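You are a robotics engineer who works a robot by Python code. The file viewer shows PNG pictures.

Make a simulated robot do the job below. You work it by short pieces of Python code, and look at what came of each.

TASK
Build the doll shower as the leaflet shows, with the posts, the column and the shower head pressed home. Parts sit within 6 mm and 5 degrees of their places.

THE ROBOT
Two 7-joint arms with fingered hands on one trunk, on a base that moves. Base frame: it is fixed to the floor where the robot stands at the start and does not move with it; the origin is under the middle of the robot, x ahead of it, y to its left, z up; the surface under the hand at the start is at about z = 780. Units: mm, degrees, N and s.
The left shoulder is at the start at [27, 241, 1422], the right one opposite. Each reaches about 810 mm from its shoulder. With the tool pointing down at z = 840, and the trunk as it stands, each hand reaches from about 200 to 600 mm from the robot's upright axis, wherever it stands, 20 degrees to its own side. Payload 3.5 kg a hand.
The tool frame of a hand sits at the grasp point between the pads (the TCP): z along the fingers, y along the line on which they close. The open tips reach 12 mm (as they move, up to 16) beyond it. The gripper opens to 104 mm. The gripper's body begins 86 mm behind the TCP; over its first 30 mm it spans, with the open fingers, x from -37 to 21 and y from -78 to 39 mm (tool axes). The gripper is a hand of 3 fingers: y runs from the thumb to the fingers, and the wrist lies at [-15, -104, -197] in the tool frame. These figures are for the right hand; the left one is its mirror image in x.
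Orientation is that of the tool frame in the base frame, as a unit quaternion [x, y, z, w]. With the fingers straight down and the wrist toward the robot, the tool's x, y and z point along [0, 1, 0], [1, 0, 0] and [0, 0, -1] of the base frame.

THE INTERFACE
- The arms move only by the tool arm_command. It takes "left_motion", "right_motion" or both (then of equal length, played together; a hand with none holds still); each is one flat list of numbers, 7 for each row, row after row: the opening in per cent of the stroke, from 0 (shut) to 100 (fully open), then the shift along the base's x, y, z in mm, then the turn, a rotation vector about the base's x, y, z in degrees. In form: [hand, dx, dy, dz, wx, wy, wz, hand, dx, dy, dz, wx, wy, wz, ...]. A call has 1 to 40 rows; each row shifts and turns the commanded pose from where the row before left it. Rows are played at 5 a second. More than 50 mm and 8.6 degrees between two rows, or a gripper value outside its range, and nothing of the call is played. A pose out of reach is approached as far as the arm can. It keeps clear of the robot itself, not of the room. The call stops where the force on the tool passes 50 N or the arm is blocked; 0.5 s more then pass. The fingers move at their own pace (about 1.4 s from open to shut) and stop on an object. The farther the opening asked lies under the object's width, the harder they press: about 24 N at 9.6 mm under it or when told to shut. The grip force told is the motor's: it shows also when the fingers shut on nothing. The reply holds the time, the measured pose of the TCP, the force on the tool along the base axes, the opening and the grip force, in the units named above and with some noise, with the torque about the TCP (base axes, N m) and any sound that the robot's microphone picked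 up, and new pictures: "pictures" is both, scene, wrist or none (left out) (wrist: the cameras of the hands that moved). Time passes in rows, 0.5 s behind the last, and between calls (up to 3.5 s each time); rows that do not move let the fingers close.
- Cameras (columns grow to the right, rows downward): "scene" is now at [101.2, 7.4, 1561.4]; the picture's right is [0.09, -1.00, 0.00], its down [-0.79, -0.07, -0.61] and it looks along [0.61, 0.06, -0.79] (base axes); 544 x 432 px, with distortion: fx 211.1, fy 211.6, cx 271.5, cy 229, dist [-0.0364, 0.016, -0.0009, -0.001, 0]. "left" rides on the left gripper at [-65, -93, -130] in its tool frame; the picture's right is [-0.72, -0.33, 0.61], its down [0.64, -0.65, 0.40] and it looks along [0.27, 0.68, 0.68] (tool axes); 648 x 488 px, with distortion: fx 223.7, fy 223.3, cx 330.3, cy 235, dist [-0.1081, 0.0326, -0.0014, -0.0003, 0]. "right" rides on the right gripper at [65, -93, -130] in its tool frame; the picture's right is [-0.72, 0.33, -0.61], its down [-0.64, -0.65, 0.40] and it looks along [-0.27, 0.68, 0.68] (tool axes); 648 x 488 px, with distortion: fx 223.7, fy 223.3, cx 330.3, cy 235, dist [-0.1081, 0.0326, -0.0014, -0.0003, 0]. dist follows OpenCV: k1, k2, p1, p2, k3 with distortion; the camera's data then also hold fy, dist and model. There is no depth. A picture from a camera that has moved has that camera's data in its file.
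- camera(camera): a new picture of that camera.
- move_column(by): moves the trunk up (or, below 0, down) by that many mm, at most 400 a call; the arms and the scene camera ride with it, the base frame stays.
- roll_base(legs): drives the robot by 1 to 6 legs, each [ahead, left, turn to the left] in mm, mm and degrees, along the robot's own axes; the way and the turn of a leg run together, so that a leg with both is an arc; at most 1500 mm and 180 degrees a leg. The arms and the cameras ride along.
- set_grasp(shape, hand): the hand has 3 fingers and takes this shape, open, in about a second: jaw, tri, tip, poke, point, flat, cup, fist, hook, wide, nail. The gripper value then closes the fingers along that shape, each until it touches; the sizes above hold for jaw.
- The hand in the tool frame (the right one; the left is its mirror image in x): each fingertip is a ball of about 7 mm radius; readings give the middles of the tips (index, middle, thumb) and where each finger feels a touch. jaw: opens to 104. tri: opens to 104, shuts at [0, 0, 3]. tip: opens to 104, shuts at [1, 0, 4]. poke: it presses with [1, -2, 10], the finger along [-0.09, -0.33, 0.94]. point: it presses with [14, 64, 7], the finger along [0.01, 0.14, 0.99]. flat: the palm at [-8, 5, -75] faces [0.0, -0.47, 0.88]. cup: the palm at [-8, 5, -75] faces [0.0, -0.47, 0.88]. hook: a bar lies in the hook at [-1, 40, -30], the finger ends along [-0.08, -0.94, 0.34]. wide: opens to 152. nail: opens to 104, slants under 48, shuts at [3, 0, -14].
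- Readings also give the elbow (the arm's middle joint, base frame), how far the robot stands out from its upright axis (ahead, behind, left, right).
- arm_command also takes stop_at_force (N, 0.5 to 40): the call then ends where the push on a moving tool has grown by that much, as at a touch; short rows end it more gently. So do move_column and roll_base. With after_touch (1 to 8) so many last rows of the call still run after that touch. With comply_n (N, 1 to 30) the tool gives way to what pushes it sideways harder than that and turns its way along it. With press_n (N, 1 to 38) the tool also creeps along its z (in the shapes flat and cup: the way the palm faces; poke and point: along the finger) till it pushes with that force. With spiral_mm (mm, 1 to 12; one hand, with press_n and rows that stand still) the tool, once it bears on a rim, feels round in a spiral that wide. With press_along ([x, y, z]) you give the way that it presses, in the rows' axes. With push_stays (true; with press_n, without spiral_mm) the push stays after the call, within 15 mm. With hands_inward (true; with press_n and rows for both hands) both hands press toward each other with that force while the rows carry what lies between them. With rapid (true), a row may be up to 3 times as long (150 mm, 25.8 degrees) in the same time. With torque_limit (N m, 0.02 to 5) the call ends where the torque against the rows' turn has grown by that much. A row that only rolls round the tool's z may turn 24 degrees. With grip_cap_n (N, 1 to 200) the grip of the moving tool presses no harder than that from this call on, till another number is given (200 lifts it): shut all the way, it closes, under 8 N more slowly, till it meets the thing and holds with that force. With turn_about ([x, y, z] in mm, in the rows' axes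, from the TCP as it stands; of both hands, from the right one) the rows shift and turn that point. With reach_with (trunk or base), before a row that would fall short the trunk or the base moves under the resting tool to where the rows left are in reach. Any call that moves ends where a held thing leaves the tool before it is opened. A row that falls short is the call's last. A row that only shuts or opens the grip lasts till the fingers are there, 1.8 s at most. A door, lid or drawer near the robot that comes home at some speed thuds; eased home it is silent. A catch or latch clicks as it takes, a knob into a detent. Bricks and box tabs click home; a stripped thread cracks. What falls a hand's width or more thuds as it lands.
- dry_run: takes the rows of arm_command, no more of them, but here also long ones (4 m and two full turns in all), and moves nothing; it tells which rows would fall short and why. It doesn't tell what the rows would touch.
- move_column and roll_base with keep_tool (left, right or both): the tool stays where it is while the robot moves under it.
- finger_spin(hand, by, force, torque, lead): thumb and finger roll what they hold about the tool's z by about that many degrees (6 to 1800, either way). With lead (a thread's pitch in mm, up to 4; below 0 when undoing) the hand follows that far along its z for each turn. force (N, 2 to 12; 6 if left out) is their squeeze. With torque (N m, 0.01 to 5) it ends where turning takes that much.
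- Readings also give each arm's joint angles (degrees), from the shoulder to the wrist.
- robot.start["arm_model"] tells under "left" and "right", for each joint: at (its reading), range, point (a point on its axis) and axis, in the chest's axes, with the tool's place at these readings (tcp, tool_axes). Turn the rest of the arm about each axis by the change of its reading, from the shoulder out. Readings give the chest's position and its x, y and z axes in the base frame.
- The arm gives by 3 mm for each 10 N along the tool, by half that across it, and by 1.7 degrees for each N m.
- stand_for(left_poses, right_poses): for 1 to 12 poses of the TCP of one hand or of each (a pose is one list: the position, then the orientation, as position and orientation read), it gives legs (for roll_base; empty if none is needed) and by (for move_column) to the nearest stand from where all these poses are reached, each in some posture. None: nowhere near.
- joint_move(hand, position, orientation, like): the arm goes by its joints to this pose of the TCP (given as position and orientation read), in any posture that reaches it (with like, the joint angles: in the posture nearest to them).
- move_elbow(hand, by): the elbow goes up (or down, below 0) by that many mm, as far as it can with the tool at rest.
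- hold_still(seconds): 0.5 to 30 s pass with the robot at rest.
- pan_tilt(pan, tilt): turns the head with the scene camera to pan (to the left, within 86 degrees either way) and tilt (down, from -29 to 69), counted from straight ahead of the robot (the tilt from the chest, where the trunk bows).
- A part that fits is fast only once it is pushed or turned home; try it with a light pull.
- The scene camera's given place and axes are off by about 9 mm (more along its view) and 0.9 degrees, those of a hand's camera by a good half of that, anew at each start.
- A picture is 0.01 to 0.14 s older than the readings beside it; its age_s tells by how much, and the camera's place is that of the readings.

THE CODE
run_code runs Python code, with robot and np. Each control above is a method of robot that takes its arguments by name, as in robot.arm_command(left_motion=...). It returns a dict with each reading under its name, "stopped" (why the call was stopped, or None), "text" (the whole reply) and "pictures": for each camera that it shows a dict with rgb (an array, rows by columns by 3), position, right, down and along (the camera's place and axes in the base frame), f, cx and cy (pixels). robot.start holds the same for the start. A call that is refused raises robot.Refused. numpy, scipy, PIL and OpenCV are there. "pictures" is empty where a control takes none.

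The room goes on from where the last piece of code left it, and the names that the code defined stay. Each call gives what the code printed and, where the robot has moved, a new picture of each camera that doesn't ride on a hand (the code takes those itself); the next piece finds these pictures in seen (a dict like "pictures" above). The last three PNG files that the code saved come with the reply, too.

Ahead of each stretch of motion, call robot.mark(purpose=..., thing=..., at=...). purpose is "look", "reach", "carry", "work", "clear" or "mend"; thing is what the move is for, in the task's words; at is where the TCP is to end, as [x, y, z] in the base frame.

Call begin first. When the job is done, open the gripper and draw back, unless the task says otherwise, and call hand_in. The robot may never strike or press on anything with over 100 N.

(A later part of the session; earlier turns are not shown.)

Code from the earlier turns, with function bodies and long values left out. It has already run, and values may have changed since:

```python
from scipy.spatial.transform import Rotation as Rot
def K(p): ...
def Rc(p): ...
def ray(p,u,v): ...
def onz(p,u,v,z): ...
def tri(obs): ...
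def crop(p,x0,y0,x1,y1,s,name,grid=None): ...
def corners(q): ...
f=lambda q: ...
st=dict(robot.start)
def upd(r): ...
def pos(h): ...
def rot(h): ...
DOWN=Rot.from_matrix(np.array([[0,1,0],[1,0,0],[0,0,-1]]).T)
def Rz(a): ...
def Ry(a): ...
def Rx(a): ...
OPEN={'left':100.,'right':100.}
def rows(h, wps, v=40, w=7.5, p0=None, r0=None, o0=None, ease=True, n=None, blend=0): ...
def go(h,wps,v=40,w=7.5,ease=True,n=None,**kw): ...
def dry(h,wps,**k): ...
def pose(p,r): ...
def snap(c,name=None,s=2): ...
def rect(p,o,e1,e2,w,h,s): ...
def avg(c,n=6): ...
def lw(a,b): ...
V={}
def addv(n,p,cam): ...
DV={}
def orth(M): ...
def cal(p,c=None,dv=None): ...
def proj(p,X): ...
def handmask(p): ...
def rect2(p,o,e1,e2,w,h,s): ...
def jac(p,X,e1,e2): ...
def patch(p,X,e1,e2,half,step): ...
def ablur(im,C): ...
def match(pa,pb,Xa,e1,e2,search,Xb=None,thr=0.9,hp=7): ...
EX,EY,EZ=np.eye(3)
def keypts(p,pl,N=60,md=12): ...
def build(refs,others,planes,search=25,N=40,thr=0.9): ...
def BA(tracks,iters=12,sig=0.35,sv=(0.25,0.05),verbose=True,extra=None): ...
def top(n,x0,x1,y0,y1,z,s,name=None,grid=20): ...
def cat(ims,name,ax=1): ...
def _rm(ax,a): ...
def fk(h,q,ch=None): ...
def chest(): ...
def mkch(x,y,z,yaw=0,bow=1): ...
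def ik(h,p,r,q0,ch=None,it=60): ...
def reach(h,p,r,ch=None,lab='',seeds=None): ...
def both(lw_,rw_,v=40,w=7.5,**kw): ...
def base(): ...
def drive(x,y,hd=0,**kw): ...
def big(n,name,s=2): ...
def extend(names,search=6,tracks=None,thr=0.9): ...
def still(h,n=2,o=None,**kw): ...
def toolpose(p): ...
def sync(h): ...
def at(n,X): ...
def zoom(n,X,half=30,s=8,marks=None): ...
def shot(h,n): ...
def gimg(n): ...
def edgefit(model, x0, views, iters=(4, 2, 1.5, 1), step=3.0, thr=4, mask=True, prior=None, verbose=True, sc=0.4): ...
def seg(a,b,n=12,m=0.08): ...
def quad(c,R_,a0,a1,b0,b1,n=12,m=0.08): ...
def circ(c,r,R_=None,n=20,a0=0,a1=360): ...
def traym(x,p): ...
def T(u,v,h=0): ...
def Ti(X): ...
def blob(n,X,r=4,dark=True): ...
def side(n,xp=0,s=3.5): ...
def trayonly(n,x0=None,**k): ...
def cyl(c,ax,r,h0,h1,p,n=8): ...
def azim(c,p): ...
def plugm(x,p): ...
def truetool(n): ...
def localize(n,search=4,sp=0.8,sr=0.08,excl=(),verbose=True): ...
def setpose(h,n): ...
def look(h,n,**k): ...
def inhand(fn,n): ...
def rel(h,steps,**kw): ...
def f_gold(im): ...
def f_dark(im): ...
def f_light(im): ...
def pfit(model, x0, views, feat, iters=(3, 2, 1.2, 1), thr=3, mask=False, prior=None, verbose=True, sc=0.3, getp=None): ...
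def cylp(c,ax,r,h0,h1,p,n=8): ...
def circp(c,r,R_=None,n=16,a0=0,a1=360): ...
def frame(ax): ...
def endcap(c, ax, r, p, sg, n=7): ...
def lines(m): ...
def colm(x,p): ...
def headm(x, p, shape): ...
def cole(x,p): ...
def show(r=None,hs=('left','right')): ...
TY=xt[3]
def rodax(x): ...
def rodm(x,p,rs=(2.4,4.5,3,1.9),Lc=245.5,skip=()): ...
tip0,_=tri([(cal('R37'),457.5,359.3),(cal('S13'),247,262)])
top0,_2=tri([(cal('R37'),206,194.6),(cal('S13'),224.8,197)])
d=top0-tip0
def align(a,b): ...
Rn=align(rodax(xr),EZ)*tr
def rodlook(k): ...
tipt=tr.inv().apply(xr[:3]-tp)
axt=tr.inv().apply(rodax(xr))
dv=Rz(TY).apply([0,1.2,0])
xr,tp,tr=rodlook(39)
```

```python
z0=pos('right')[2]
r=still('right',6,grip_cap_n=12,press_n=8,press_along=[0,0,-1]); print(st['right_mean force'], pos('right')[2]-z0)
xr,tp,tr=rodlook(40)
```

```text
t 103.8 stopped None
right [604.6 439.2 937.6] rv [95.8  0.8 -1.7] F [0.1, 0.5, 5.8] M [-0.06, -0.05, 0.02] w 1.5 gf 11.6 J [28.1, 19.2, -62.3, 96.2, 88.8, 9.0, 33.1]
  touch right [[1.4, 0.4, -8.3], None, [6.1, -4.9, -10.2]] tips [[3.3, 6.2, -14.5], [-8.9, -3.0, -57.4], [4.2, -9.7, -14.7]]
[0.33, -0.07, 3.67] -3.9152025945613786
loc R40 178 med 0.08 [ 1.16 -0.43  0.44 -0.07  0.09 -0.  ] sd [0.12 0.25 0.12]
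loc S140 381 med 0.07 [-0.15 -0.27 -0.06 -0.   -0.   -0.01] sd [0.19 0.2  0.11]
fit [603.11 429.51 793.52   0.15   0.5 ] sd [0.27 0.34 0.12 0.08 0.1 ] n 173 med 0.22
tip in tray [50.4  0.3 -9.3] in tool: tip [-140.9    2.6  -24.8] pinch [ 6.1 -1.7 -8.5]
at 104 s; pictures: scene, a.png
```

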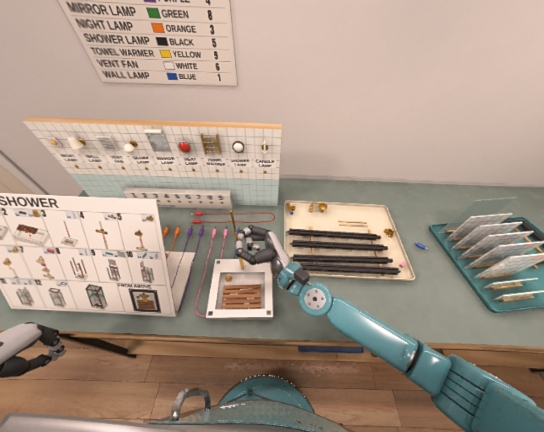

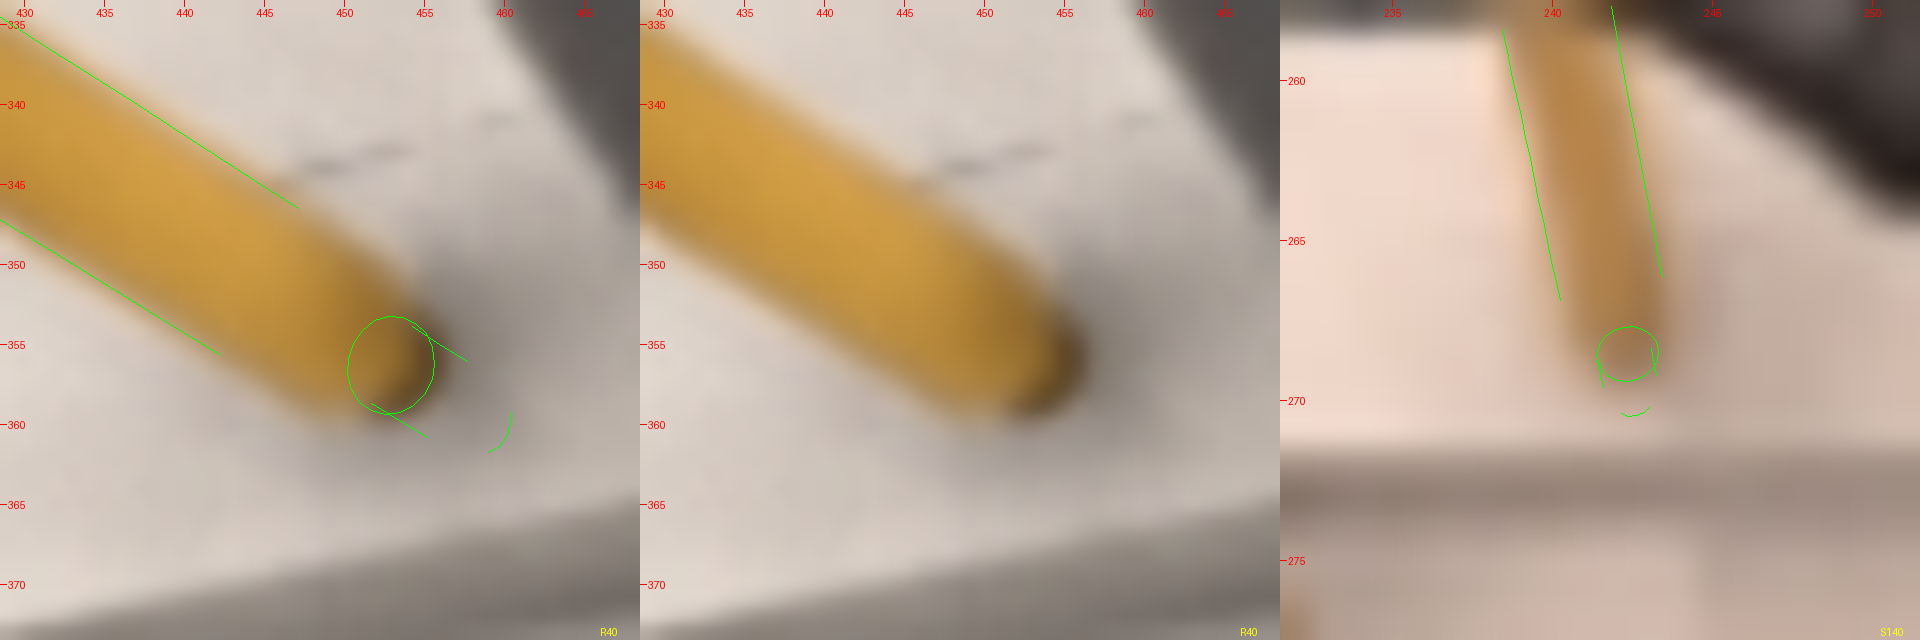

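```python
z0=pos('right')[2]
r=still('right',8,grip_cap_n=16,press_n=13,press_along=[0,0,-1]); print(st['right_mean force'], pos('right')[2]-z0)
xr,tp,tr=rodlook(41)
```

```text
t 105.7 stopped None
right [605.3 438.9 930.1] rv [95.9  0.7 -1.9] F [0.5, -0.5, 10.1] M [-0.15, 0.03, -0.02] w 0.2 gf 15.8 J [29.7, 19.8, -65.1, 94.8, 83.8, 11.6, 39.6]
  !! heard: snap
  touch right [[7.4, 2.0, -9.1], None, [6.3, -4.5, -10.5]] tips [[4.4, 6.0, -13.8], [-8.9, -2.5, -59.0], [5.0, -9.4, -15.3]]
[0.21, -0.32, 8.66] -6.130675346747921
loc R41 170 med 0.09 [ 0.77 -0.    0.73 -0.14  0.07  0.07] sd [0.13 0.25 0.12]
loc S141 388 med 0.07 [-0.12 -0.28 -0.04 -0.   -0.01 -0.01] sd [0.19 0.2  0.11]
fit [603.36 429.62 788.2   -0.1    0.3 ] sd [0.26 0.34 0.51 0.08 0.11] n 165 med 0.21
tip in tray [ 50.6   0.4 -14.6] in tool: tip [-139.5    2.8  -24.5] pinch [ 7.5 -2.  -8.5]
at 106 s; pictures: scene, a.png
```

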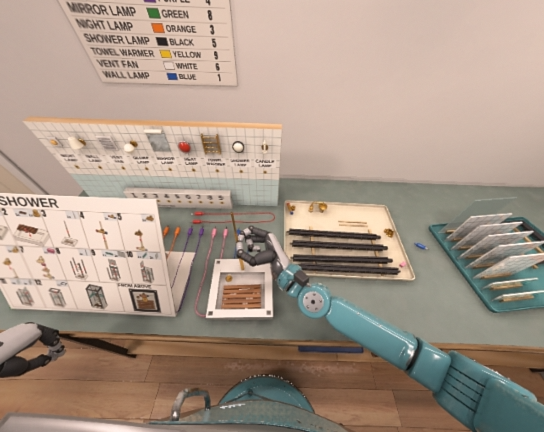

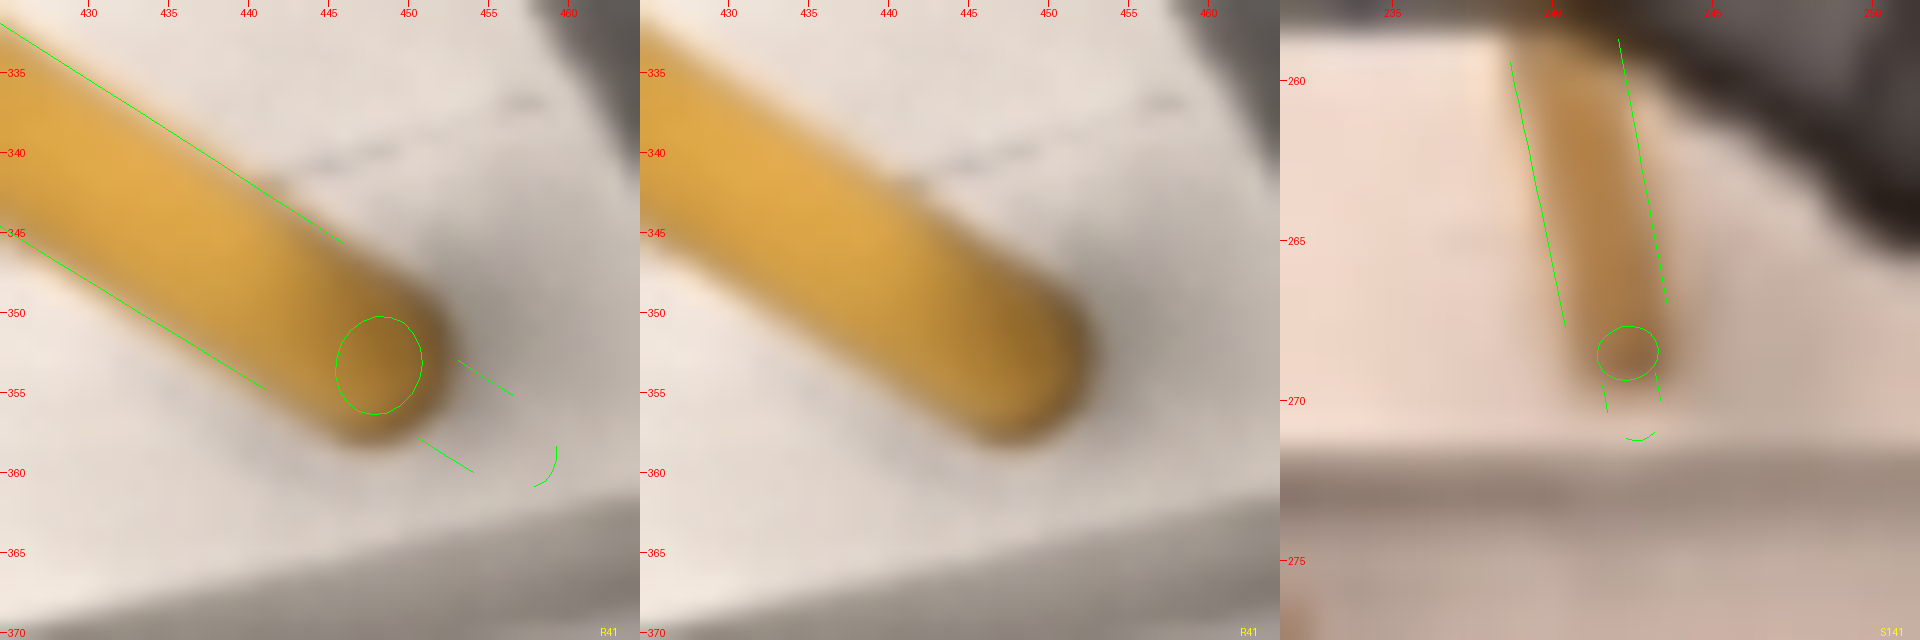

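```python
r=still('right',2); print(st['right_mean force'])
z0=pos('right')[2]
r=still('right',5,press_n=2.5,press_along=[0,0,1]); print(st['right_mean force'], pos('right')[2]-z0)
xr,tp,tr=rodlook(42); trayonly('R42')
```

```text
t 106.1 stopped None
right [605.4 438.9 930.1] rv [95.9  0.7 -1.9] F [0.6, 0.1, 10.9] M [-0.14, 0.01, -0.03] w 0.2 gf 16.4 J [29.7, 19.8, -65.0, 94.8, 83.9, 11.5, 39.5]
  touch right [[7.5, 1.7, -9.3], None, [6.0, -6.0, -9.8]] tips [[4.4, 6.0, -13.8], [-8.9, -2.5, -59.0], [5.0, -9.4, -15.3]]
[0.25, 0.01, 10.86]
t 107.3 stopped None
right [602.6 438.7 935.3] rv [95.7  1.1 -2.1] F [-0.7, -0.7, -6.0] M [0.03, 0.01, -0.01] w 0.2 gf 15.3 J [27.0, 19.0, -61.2, 96.5, 89.7, 8.0, 31.3]
  touch right [[5.0, 1.7, -7.7], None, [4.3, -5.0, -10.5]] tips [[4.4, 6.0, -13.8], [-8.9, -2.5, -59.0], [4.0, -8.9, -14.9]]
[0.22, -0.37, -1.83] 5.199999999999932
loc R42 166 med 0.1 [ 1.18 -0.28 -0.72 -0.1   0.01  0.04] sd [0.18 0.25 0.17]
loc S142 388 med 0.09 [ 0.04 -0.39  0.08  0.   -0.01 -0.02] sd [0.19 0.2  0.11]
fit [603.45 429.74 787.77  -0.32   0.28] sd [0.27 0.35 0.15 0.08 0.1 ] n 168 med 0.23
tip in tray [ 50.8   0.5 -15. ] in tool: tip [-144.8    4.3  -23.9] pinch [ 2.3 -1.7 -8.7]
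fit [556.82 426.26   7.66] sd [0.37 0.16 0.2 ] n 24 med 0.06
at 107 s; pictures: scene, a.png
```

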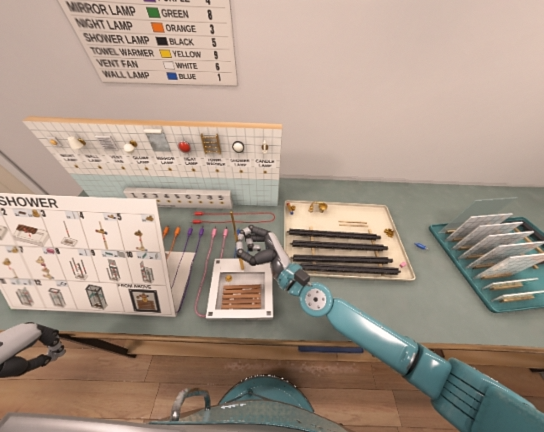

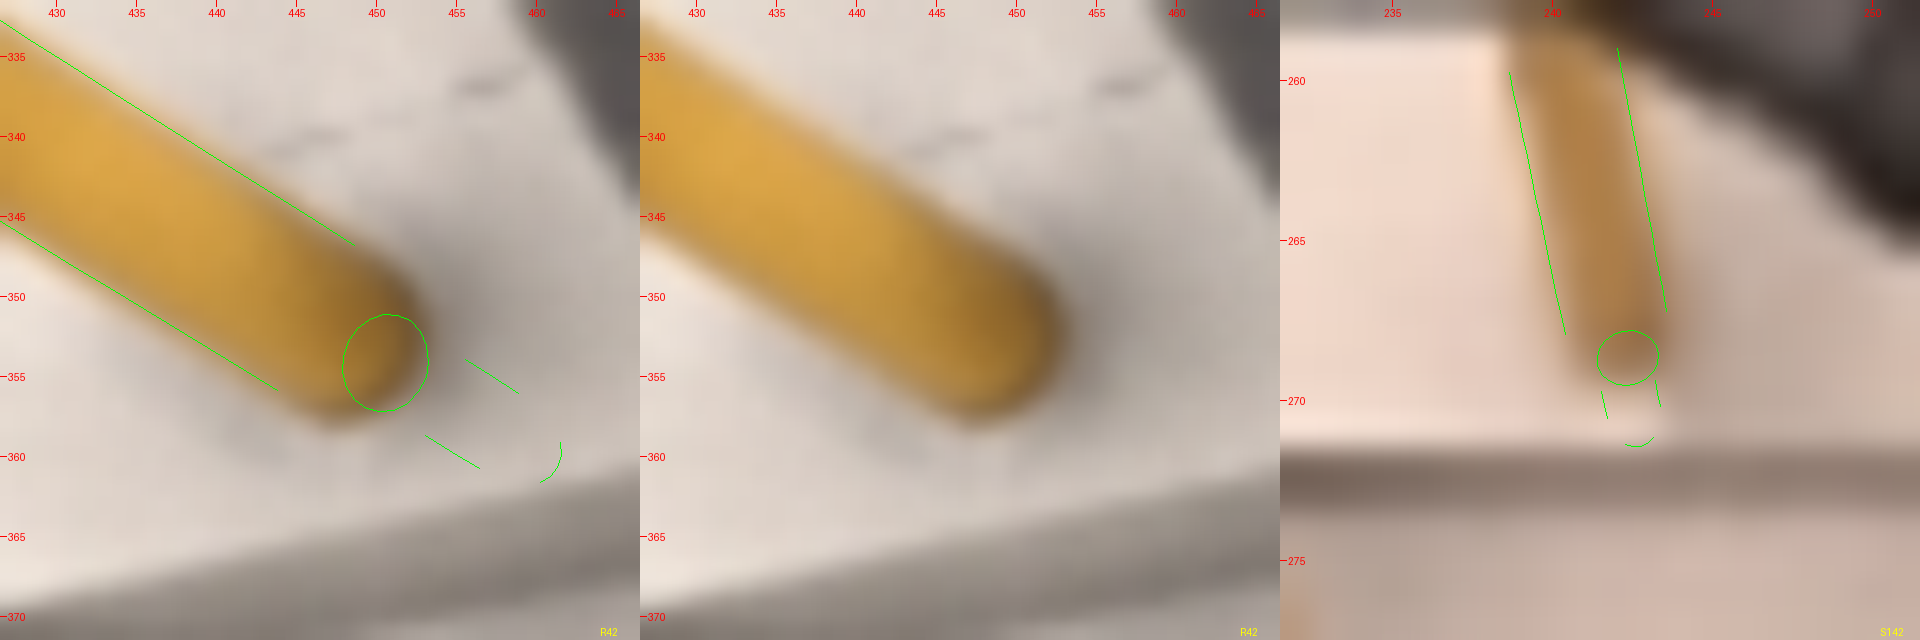

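```python
rel('right',[[0,0,-1.2]]*3+[[0,0,0]]*2); print(st['right_mean force'])
xr,tp,tr=rodlook(43); trayonly('R43')
```

```text
t 108.4 stopped None
right [604.5 438.6 933.3] rv [95.7  1.1 -2.1] F [-0.2, 0.3, -5.3] M [0.04, 0.03, -0.04] w 0.2 gf 16.1 J [27.8, 19.3, -62.6, 95.9, 86.8, 9.2, 35.0]
  touch right [[5.0, 0.7, -9.0], None, [4.1, -4.5, -9.7]] tips [[4.4, 6.0, -13.8], [-8.9, -2.5, -59.0], [4.0, -8.9, -14.9]]
[-0.41, 0.03, -5.43]
loc R43 170 med 0.08 [ 0.6   0.45  0.19 -0.06  0.08 -0.  ] sd [0.13 0.24 0.12]
loc S143 386 med 0.08 [-0.18 -0.18 -0.13  0.01 -0.   -0.01] sd [0.19 0.2  0.11]
fit [603.66 429.96 783.47  -0.46   0.3 ] sd [0.28 0.36 0.14 0.08 0.11] n 169 med 0.23
tip in tray [ 51.    0.7 -19.3] in tool: tip [-146.     5.   -23.8] pinch [ 1.1 -1.5 -8.5]
fit [553.4  423.85   6.27] sd [0.37 0.15 0.2 ] n 23 med 0.05
at 108 s; pictures: scene, a.png
```

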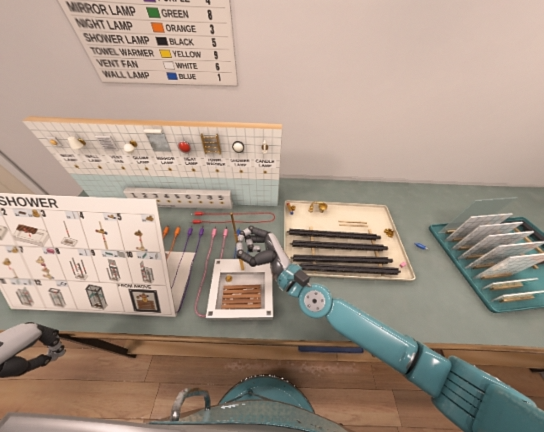

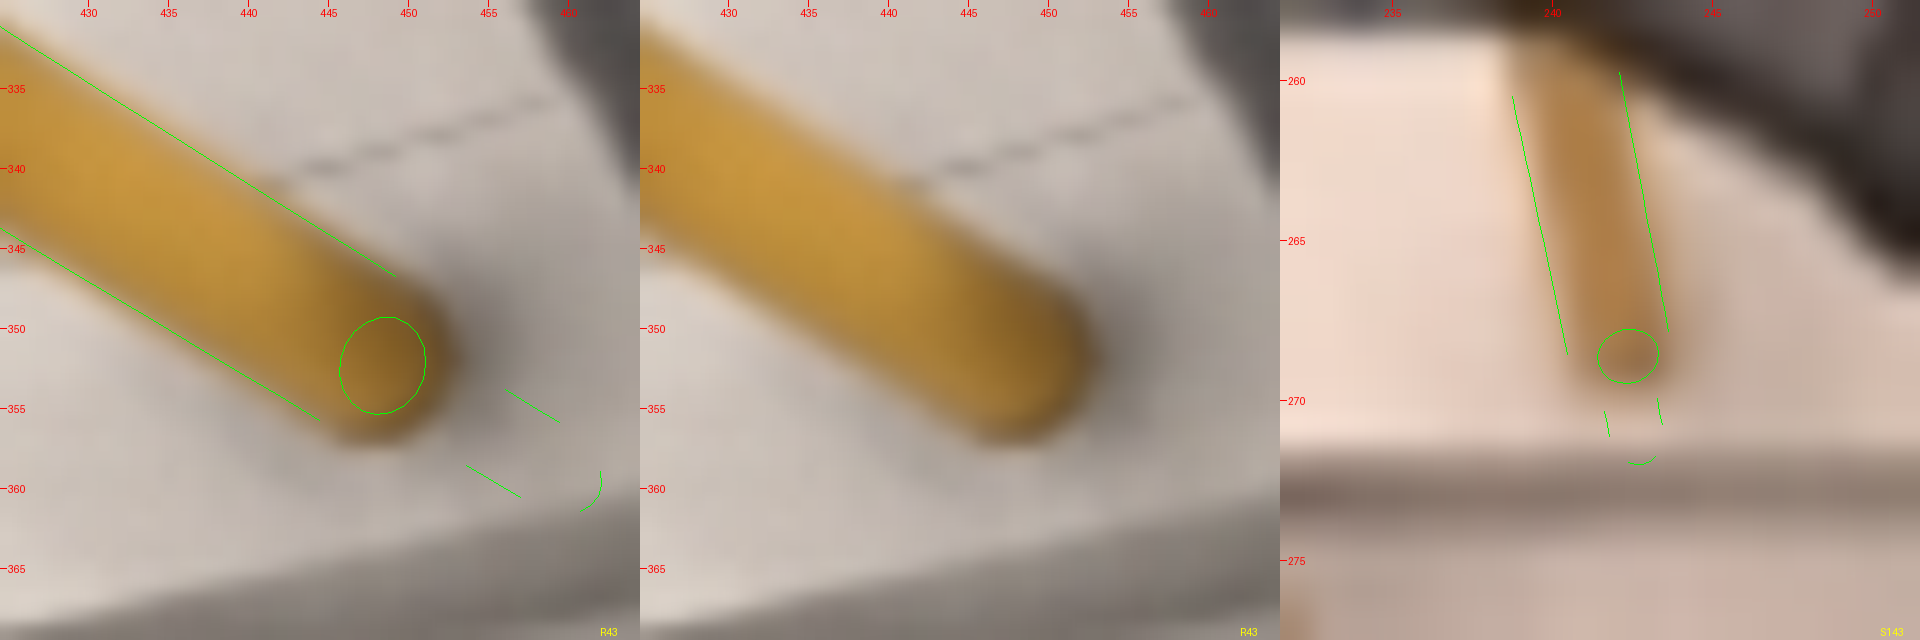

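```python
robot.mark(purpose='clear',thing='column',at=[610,370,960])
OPEN['right']=0
r=upd(robot.arm_command(right_motion=[0,0,0,-1.5,0,0,0, 30,0,0,0,0,0,0, 30,0,0,0,0,0,0])); OPEN['right']=30; show(hs=['right'])
go('right',[(pos('right')+[3,-60,25],None,45)],v=25)
look('right','R44'); addv('S144',snap('scene'),'scene'); localize('S144')
big('R44','a.png')
def standm(x,p,h0=0):
    o=np.array(x[:3]); ax=rodax(x)
    return cylp(o,ax,4.5,4,x[5]-3,p,20)+cylp(o,ax,3,x[5]+3,x[6]-3,p,10)+cylp(o,ax,x[8],x[6]+3,x[7]-2,p,20)+[endcap(o+ax*x[7],ax,1.5,p,1,5)]
xs=pfit(standm,np.r_[T(50,0),0,0,121.5,166.5,233,1.9],['R44','S144'],f_gold,mask=True,prior=[2,2,.01,1,1,.01,.01,3,.3]); print(Ti(xs[:3]))
cat([zoom('R44',T(50,0,h),20,12,lines(standm(xs,cal('R44')))+[circ(T(50,0,121.5),4.5),circ(T(50,0,166.5),3),circ(T(50,0,233),2)]) for h in(121,166,233)],'b.png')
```

```text
t 110.1 stopped None
right [604.4 439.  930.3] rv [95.7  1.5 -1.6] F [0.6, 0.2, 1.0] M [-0.02, 0.0, 0.0] w 31.7 gf 0.1 J [29.4, 20.0, -64.5, 95.2, 83.9, 10.4, 39.3]
t 111.3 stopped None
right [606.6 378.2 954.5] rv [95.6  1.4 -1.6] F [-0.7, -1.0, 0.1] M [-0.01, 0.03, -0.02] w 46.6 gf 0.0 J [28.5, 30.6, -60.5, 104.8, 85.8, 7.6, 42.3]
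loc R44 164 med 0.07 [ 0.41 -0.72  0.31 -0.06 -0.02 -0.08] sd [0.16 0.25 0.12]
loc S144 377 med 0.07 [-0.19 -0.16 -0.12  0.    0.   -0.  ] sd [0.19 0.2  0.11]
fit [603.53 430.18 802.78  -0.58   0.75 121.5  166.5  231.24   1.52] sd [0.22 0.31 0.01 0.07 0.11 0.01 0.01 0.13 0.04] n 163 med 0.17
[50.9  0.9 -0. ]
at 111 s; pictures: scene, a.png, b.png
```

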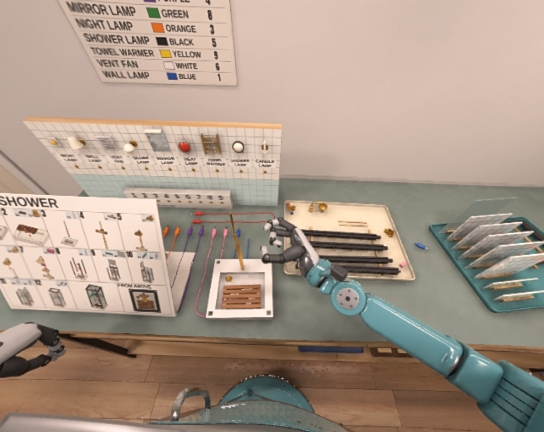

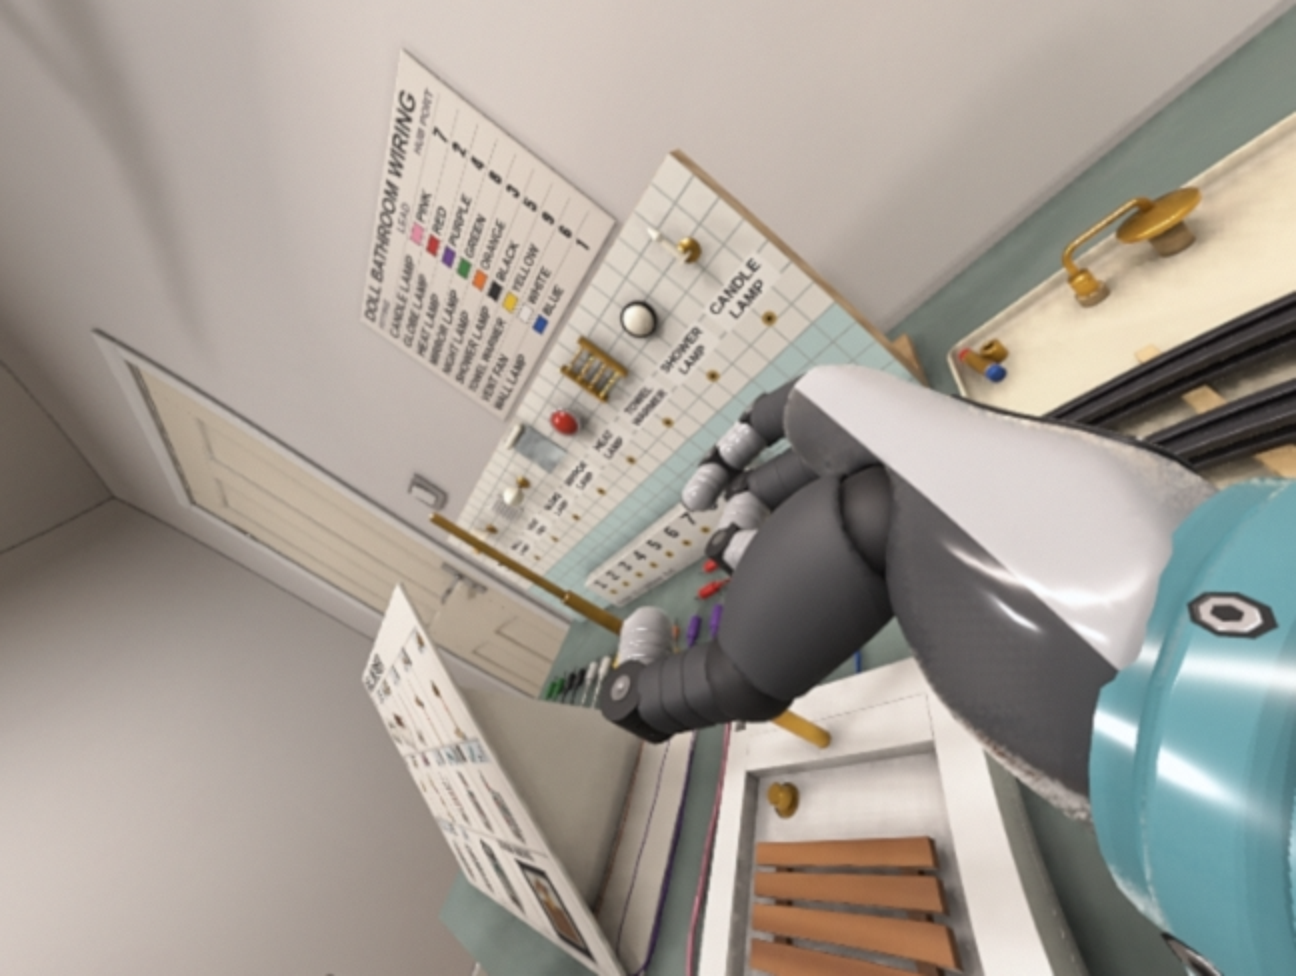

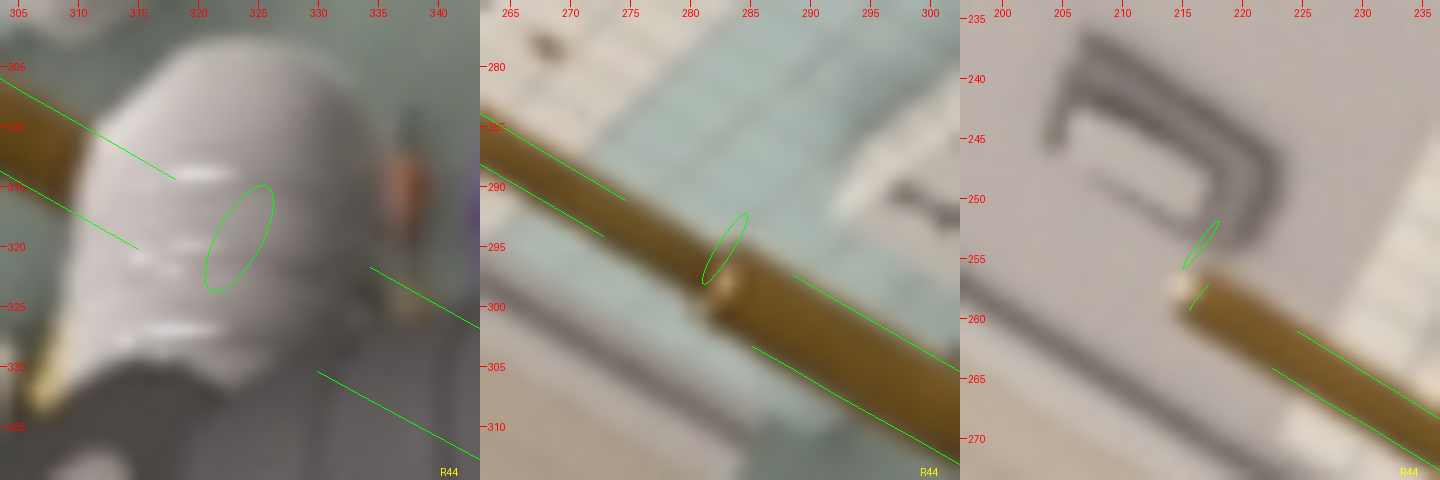

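```python
for n in('R14','R27','R30','R35','R31'): localize(n,excl=('leaf',))
def mixm(x,p,sh=(7,14.5,11.5,6.2,26,6.2)):
    # x: ring bottom centre, yaw of the direction to red, tilts
    R_=Rz(x[3]) if len(x)==4 else Rot.from_rotvec(np.radians([x[4],x[5],0]))*Rz(x[3]); c=np.array(x[:3]); ex,ey_,ez=R_.as_matrix().T
    ro,H,off,rb,Lh,hb=sh; b=c+ey_*off+ez*hb; a=azim(c,p)-x[3]
    return cylp(b,ex,rb,-Lh+2,-9,p,6)+cylp(b,ex,rb,9,Lh-2,p,6)+[endcap(b+ex*Lh,ex,rb,p,1),endcap(b-ex*Lh,ex,rb,p,-1),circp(c,ro,R_,10,max(a-80,-190) ,min(a+80,10))]
def f_col(im):
    im=im.astype('f4'); mx=im.max(2);mn=im.min(2); return np.clip((mx-mn)/(mx+20),0,0.6)*250
vs=['R14','R27','R30','R35','R15','R37','R44']
xm=pfit(lambda x,p:mixm(x[:4],p,(7,14.5,x[4],x[5],x[6],x[5])),[870,291,783,14,11.5,6.2,26],vs,f_col,iters=(4,3,2,1.2,1),prior=[5,5,2,5,2,1,2])
sh=(7,14.5,xm[4],xm[5],xm[6],xm[5])
print('hole',tri([(cal(n),*blob(n,[870,291.5,797.5],r)) for n,r in(('R14',4),('R27',5),('R30',5),('R35',5))]))
cat([zoom(n,[870,298,790],35,6,lines(mixm(xm[:4],cal(n),sh))) for n in('R27','R35','R44')],'a.png')
cat([top(n,820,940,250,380,792,5,grid=10) for n in('R15','R35')],'b.png')
print('board corner',tri([(cal('R15'),25,88),(cal('R27'),186,109),(cal('R35'),175,74),(cal('R14'),184,121)]))
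print('board top corner',tri([(cal('R37'),386,51),(cal('R44'),335,77),(cal('S13'),282,125)]))
```

```text
loc R14 30 med 0.22 [-0.96 -0.3   0.23  0.06  0.   -0.07] sd [0.3  0.24 0.15]
loc R27 24 med 0.64 [-0.15 -0.14  0.51 -0.01  0.02 -0.07] sd [0.24 0.22 0.17]
loc R30 21 med 0.74 [-0.52 -0.89  0.24 -0.03  0.02 -0.12] sd [0.24 0.22 0.16]
loc R35 15 med 1.26 [ 0.97 -1.19  0.56 -0.01  0.04 -0.06] sd [0.25 0.22 0.15]
loc R31 28 med 0.58 [-0.71 -0.85  0.23  0.11 -0.   -0.12] sd [0.27 0.25 0.19]
fit [871.51 292.4  784.12  17.84  11.97   5.52  24.47] sd [0.11 0.09 0.11 0.1  0.09 0.03 0.07] n 270 med 0.22
hole (array([869.5, 291.6, 798.7]), array([0.2, 0.2, 0.1, 0.4]))
board corner (array([882.9, 347. , 785. ]), array([1.5, 0.6, 0.2, 0.9]))
board top corner (array([ 902.4,  352.2, 1069.1]), array([1. , 2.9, 3.1]))
at 111 s; pictures: a.png, b.png
```

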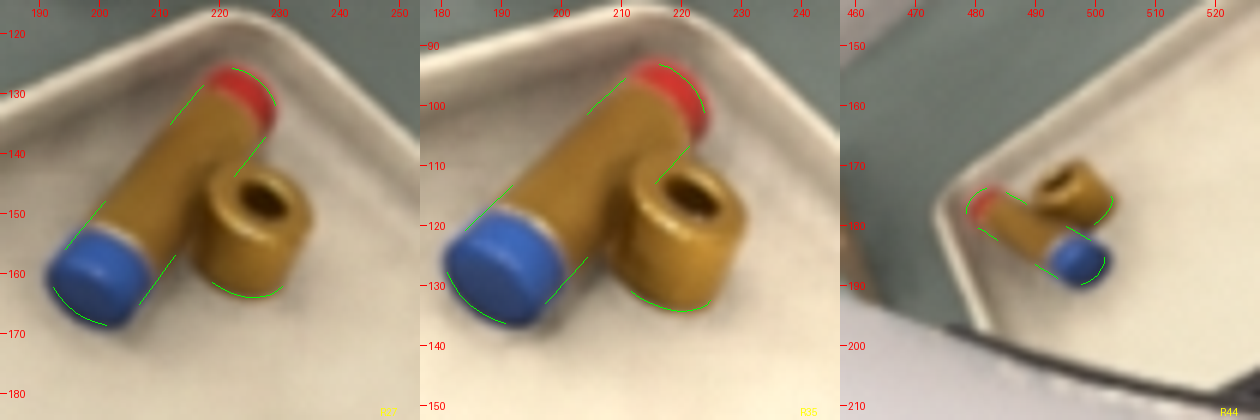

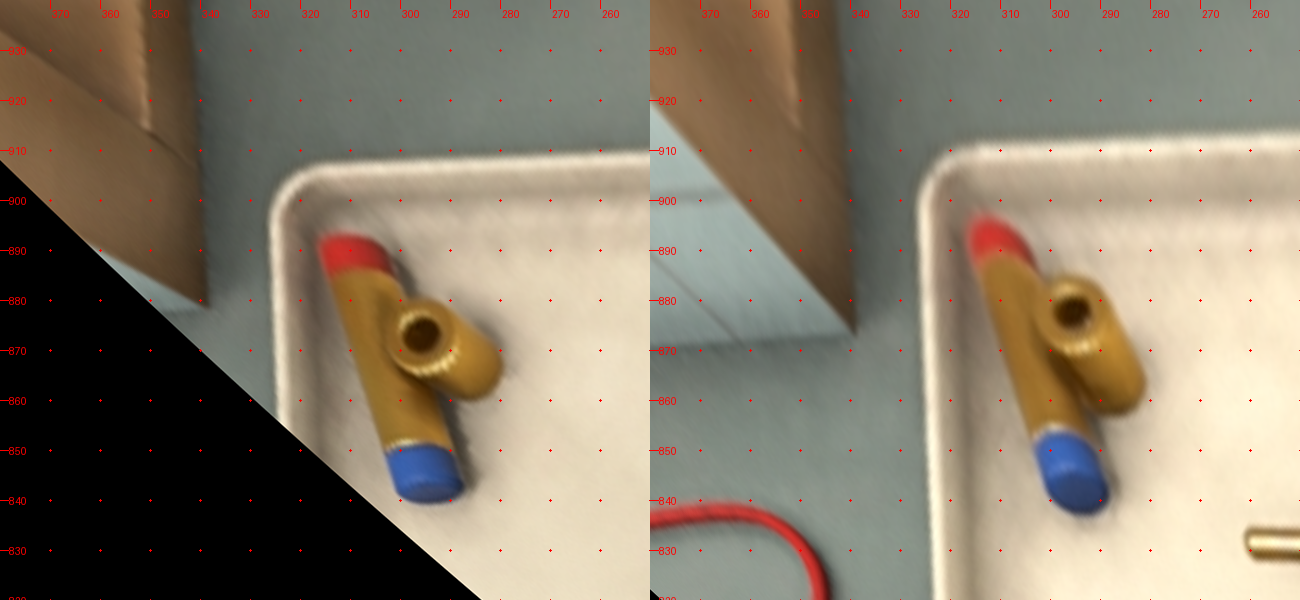

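```python
for n in('R14','R27','R30','R35','R31'): DV.pop(n,None)
def chest_for(x,y,hd,cz=1206.3,fw=44,bow=7.3): return mkch(x+fw*np.cos(np.radians(hd)),y+fw*np.sin(np.radians(hd)),cz,hd,bow)
LEAN=25
Rmx=Rz(17.8)*Rx(LEAN)*DOWN; kp=np.array([0.5,1.2,3.7])
gm=np.array([870.5,292,783+12])-Rmx.apply(kp)
Rmp=Rz(TY+90)*Rx(LEAN)*DOWN
print(gm,base())
for hd in (15,20,25):
    ch=chest_for(168,327,hd)
    q=reach('right',gm,Rmx,ch,'pick',seeds=[[70,25,-70,50,70,-50,30]])
    q=reach('right',T(48,4,255),Rmp,ch,'top',seeds=[q]); q=reach('right',T(48,4,135),Rmp,ch,'seat',seeds=[q])
```

```text
[870.  289.7 798.1] [160.5 327.3   0.3]
pick        r err 0 margin 40 q [ 61.  25. -55.  42.  79. -38.   3.] elbow [ 549.   70. 1049.] wrist [800. 165. 971.]
top         r err 0 margin 33 q [ 84.  22. -63.  82. 109. -82. -14.] elbow [ 590.  100. 1148.] wrist [ 708.  339. 1230.]
seat        r err 0 margin 39 q [ 71.  22. -66.  79. 101. -76. -24.] elbow [ 571.   97. 1086.] wrist [ 708.  339. 1110.]
pick        r err 0 margin 51 q [ 57.  36. -56.  53.  79. -36.  11.] elbow [ 559.   47. 1048.] wrist [800. 165. 971.]
top         r err 0 margin 34 q [ 82.  30. -62.  89. 109. -81. -11.] elbow [ 606.   94. 1144.] wrist [ 708.  339. 1230.]
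seat        r err 0 margin 41 q [ 69.  30. -64.  86. 101. -74. -21.] elbow [ 586.   89. 1083.] wrist [ 708.  339. 1110.]
pick        r err 0 margin 60 q [ 53.  45. -57.  62.  79. -33.  17.] elbow [ 569.   31. 1054.] wrist [800. 165. 971.]
top         r err 0 margin 35 q [ 80.  38. -60.  96. 109. -80.  -8.] elbow [ 620.   89. 1141.] wrist [ 708.  339. 1230.]
seat        r err 0 margin 43 q [ 66.  37. -62.  93. 101. -72. -18.] elbow [ 600.   83. 1082.] wrist [ 708.  339. 1110.]
at 111 s; pictures: none, as the robot has not moved
```

```python
robot.mark(purpose='reach',thing='mixer',at=list(gm))
sync('right')
go('right',[([660,320,945],Rz(10)*Rx(75)*DOWN,70),([795,262,875],Rmx,100)])
r=upd(robot.set_grasp(shape='tip',hand='right')); OPEN['right']=100
r=upd(robot.roll_base(legs=[[0,0,18]],keep_tool='right')); show(); print(base(),st['chest position'])
look('right','R45'); addv('S145',snap('scene'),'scene')
big('R45','a.png')
```

```text
t 113.9 stopped None
right [797.1 261.1 876.3] rv [24.7  3.9 17.7] F [0.2, -0.6, 0.3] M [0.0, 0.02, 0.05] w 94.8 gf 0.0 J [69.2, 23.7, -68.5, 65.0, 72.6, -44.4, 23.5]
t 118.4 stopped None
left [208.4 805.3 841. ] rv [ 0.2  0.2 18. ] F [-0.5, 0.7, 0.4] M [0.01, -0.01, -0.01] w 0.1 gf 24.1 J [-66.4, 26.4, 47.8, 135.8, 61.7, -41.7, -12.4]
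right [795.9 260.  877.4] rv [24.9  3.5 17.8] F [-0.1, 0.1, -0.6] M [0.02, -0.02, 0.01] w 98.1 gf 0.1 J [58.2, 55.3, -63.6, 90.3, 66.3, -39.3, 40.8]
[168.2 330.1  18. ] [208.6, 340.4, 1205.6]
loc R45 83 med 0.15 [-0.88 -0.47  0.26  0.04 -0.02  0.05] sd [0.17 0.2  0.12]
at 120 s; pictures: scene, a.png
```

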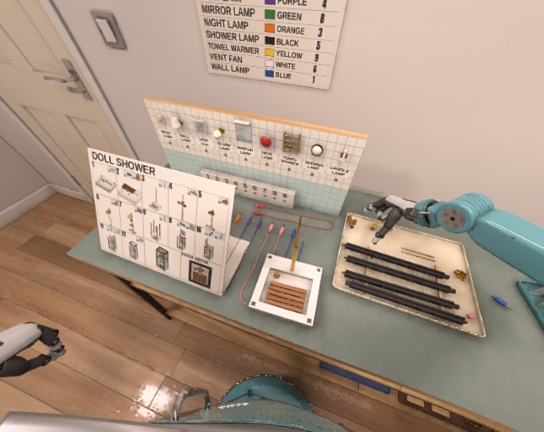

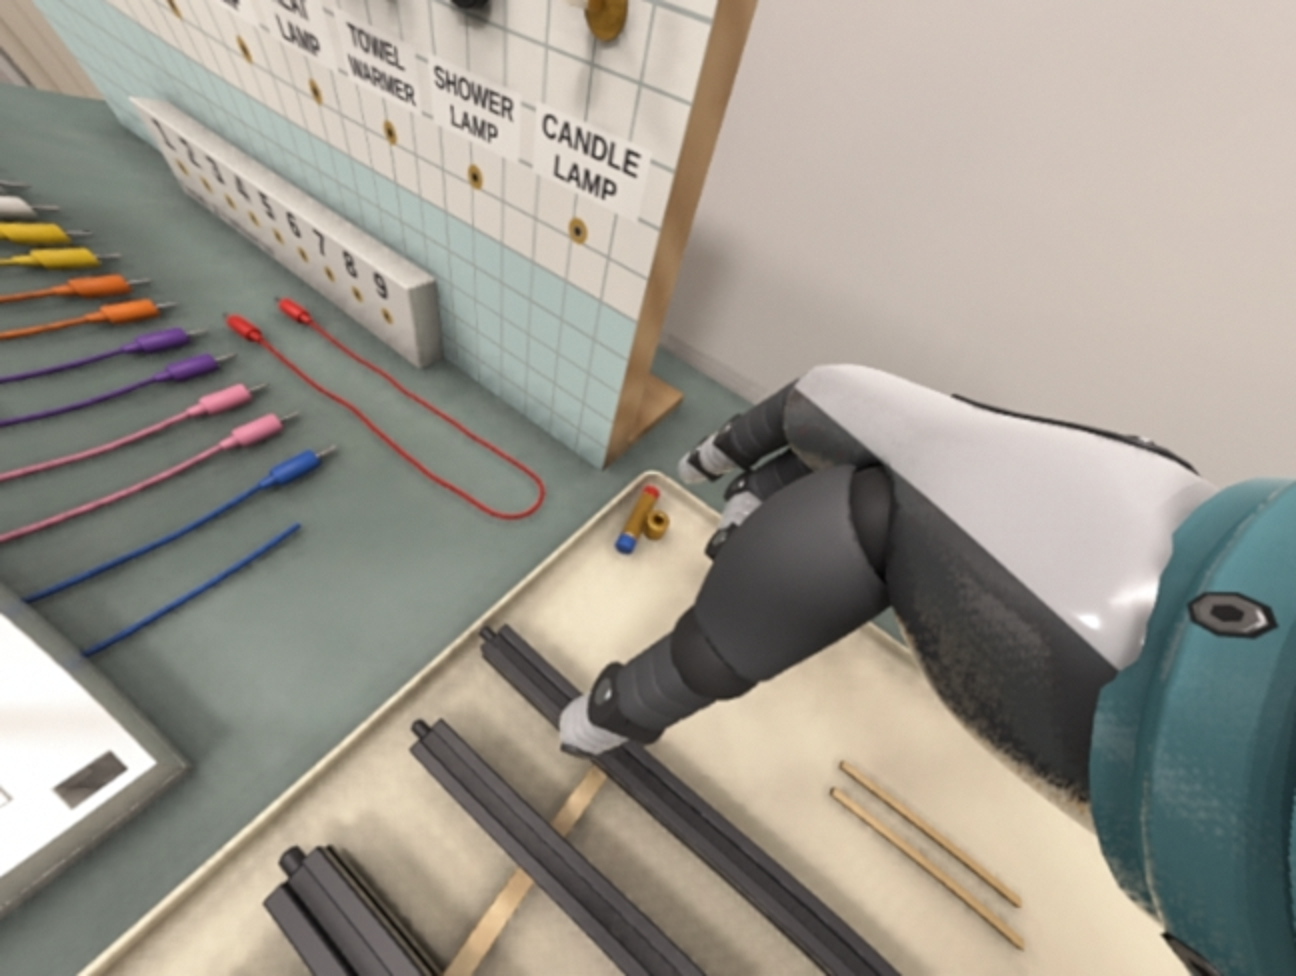

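```python
tz=Rmx.apply(EZ)
go('right',[(gm-tz*55+[-8,0,8],Rmx,22,14),(gm-tz*22,Rmx,21,12)])
tp,tr=look('right','R46'); print(st['right_fingertips'])
def mixfit(views,x0,**k): return pfit(lambda x,p:mixm(np.r_[x[:2],783.3,x[2]],p,sh),x0,views,f_col,iters=(3,2,1.2,1),**k)
sh=(7,15.5,11.8,5.8,24.8,5.8)
x1=mixfit(['R45'],[870.5,292,17.8]); x2=mixfit(['R46'],[870.5,292,17.8])
for n,r in(('R45',4),('R46',5)): print(onz(cal(n),*blob(n,[870,291.5,798.7],r),798.7))
cat([zoom('R46',[870,298,790],50,10,lines(mixm(np.r_[x2[:2],783.3,x2[2]],cal('R46'),sh))+[circ(np.r_[x2[:2],798.8],3.4),circ(np.r_[x2[:2],798.8],7)])],'a.png')
crop(V['R45'],120,300,330,488,6,'b.png',20)
```

```text
t 124.6 stopped None
right [873.8 281.6 819.1] rv [24.8  3.8 17.4] F [-0.1, 0.5, -0.4] M [0.01, 0.01, 0.02] w 23.2 gf 0.1 J [61.4, 35.4, -60.9, 53.3, 81.5, -36.6, 11.4]
loc R46 13 med 0.41 [ 0.7  -0.13  1.08 -0.03 -0.09  0.08] sd [0.23 0.29 0.2 ]
[[1.2, 15.0, 3.9], [-8.8, -3.6, -48.3], [-0.3, -16.1, 2.7]]
fit [870.74 292.45  18.28] sd [0.17 0.11 0.42] n 44 med 0.21
fit [870.74 292.7   18.38] sd [0.09 0.08 0.25] n 38 med 0.13
[868.7 291.5 798.7]
[869.2 292.4 798.7]
at 125 s; pictures: scene, a.png, b.png
```

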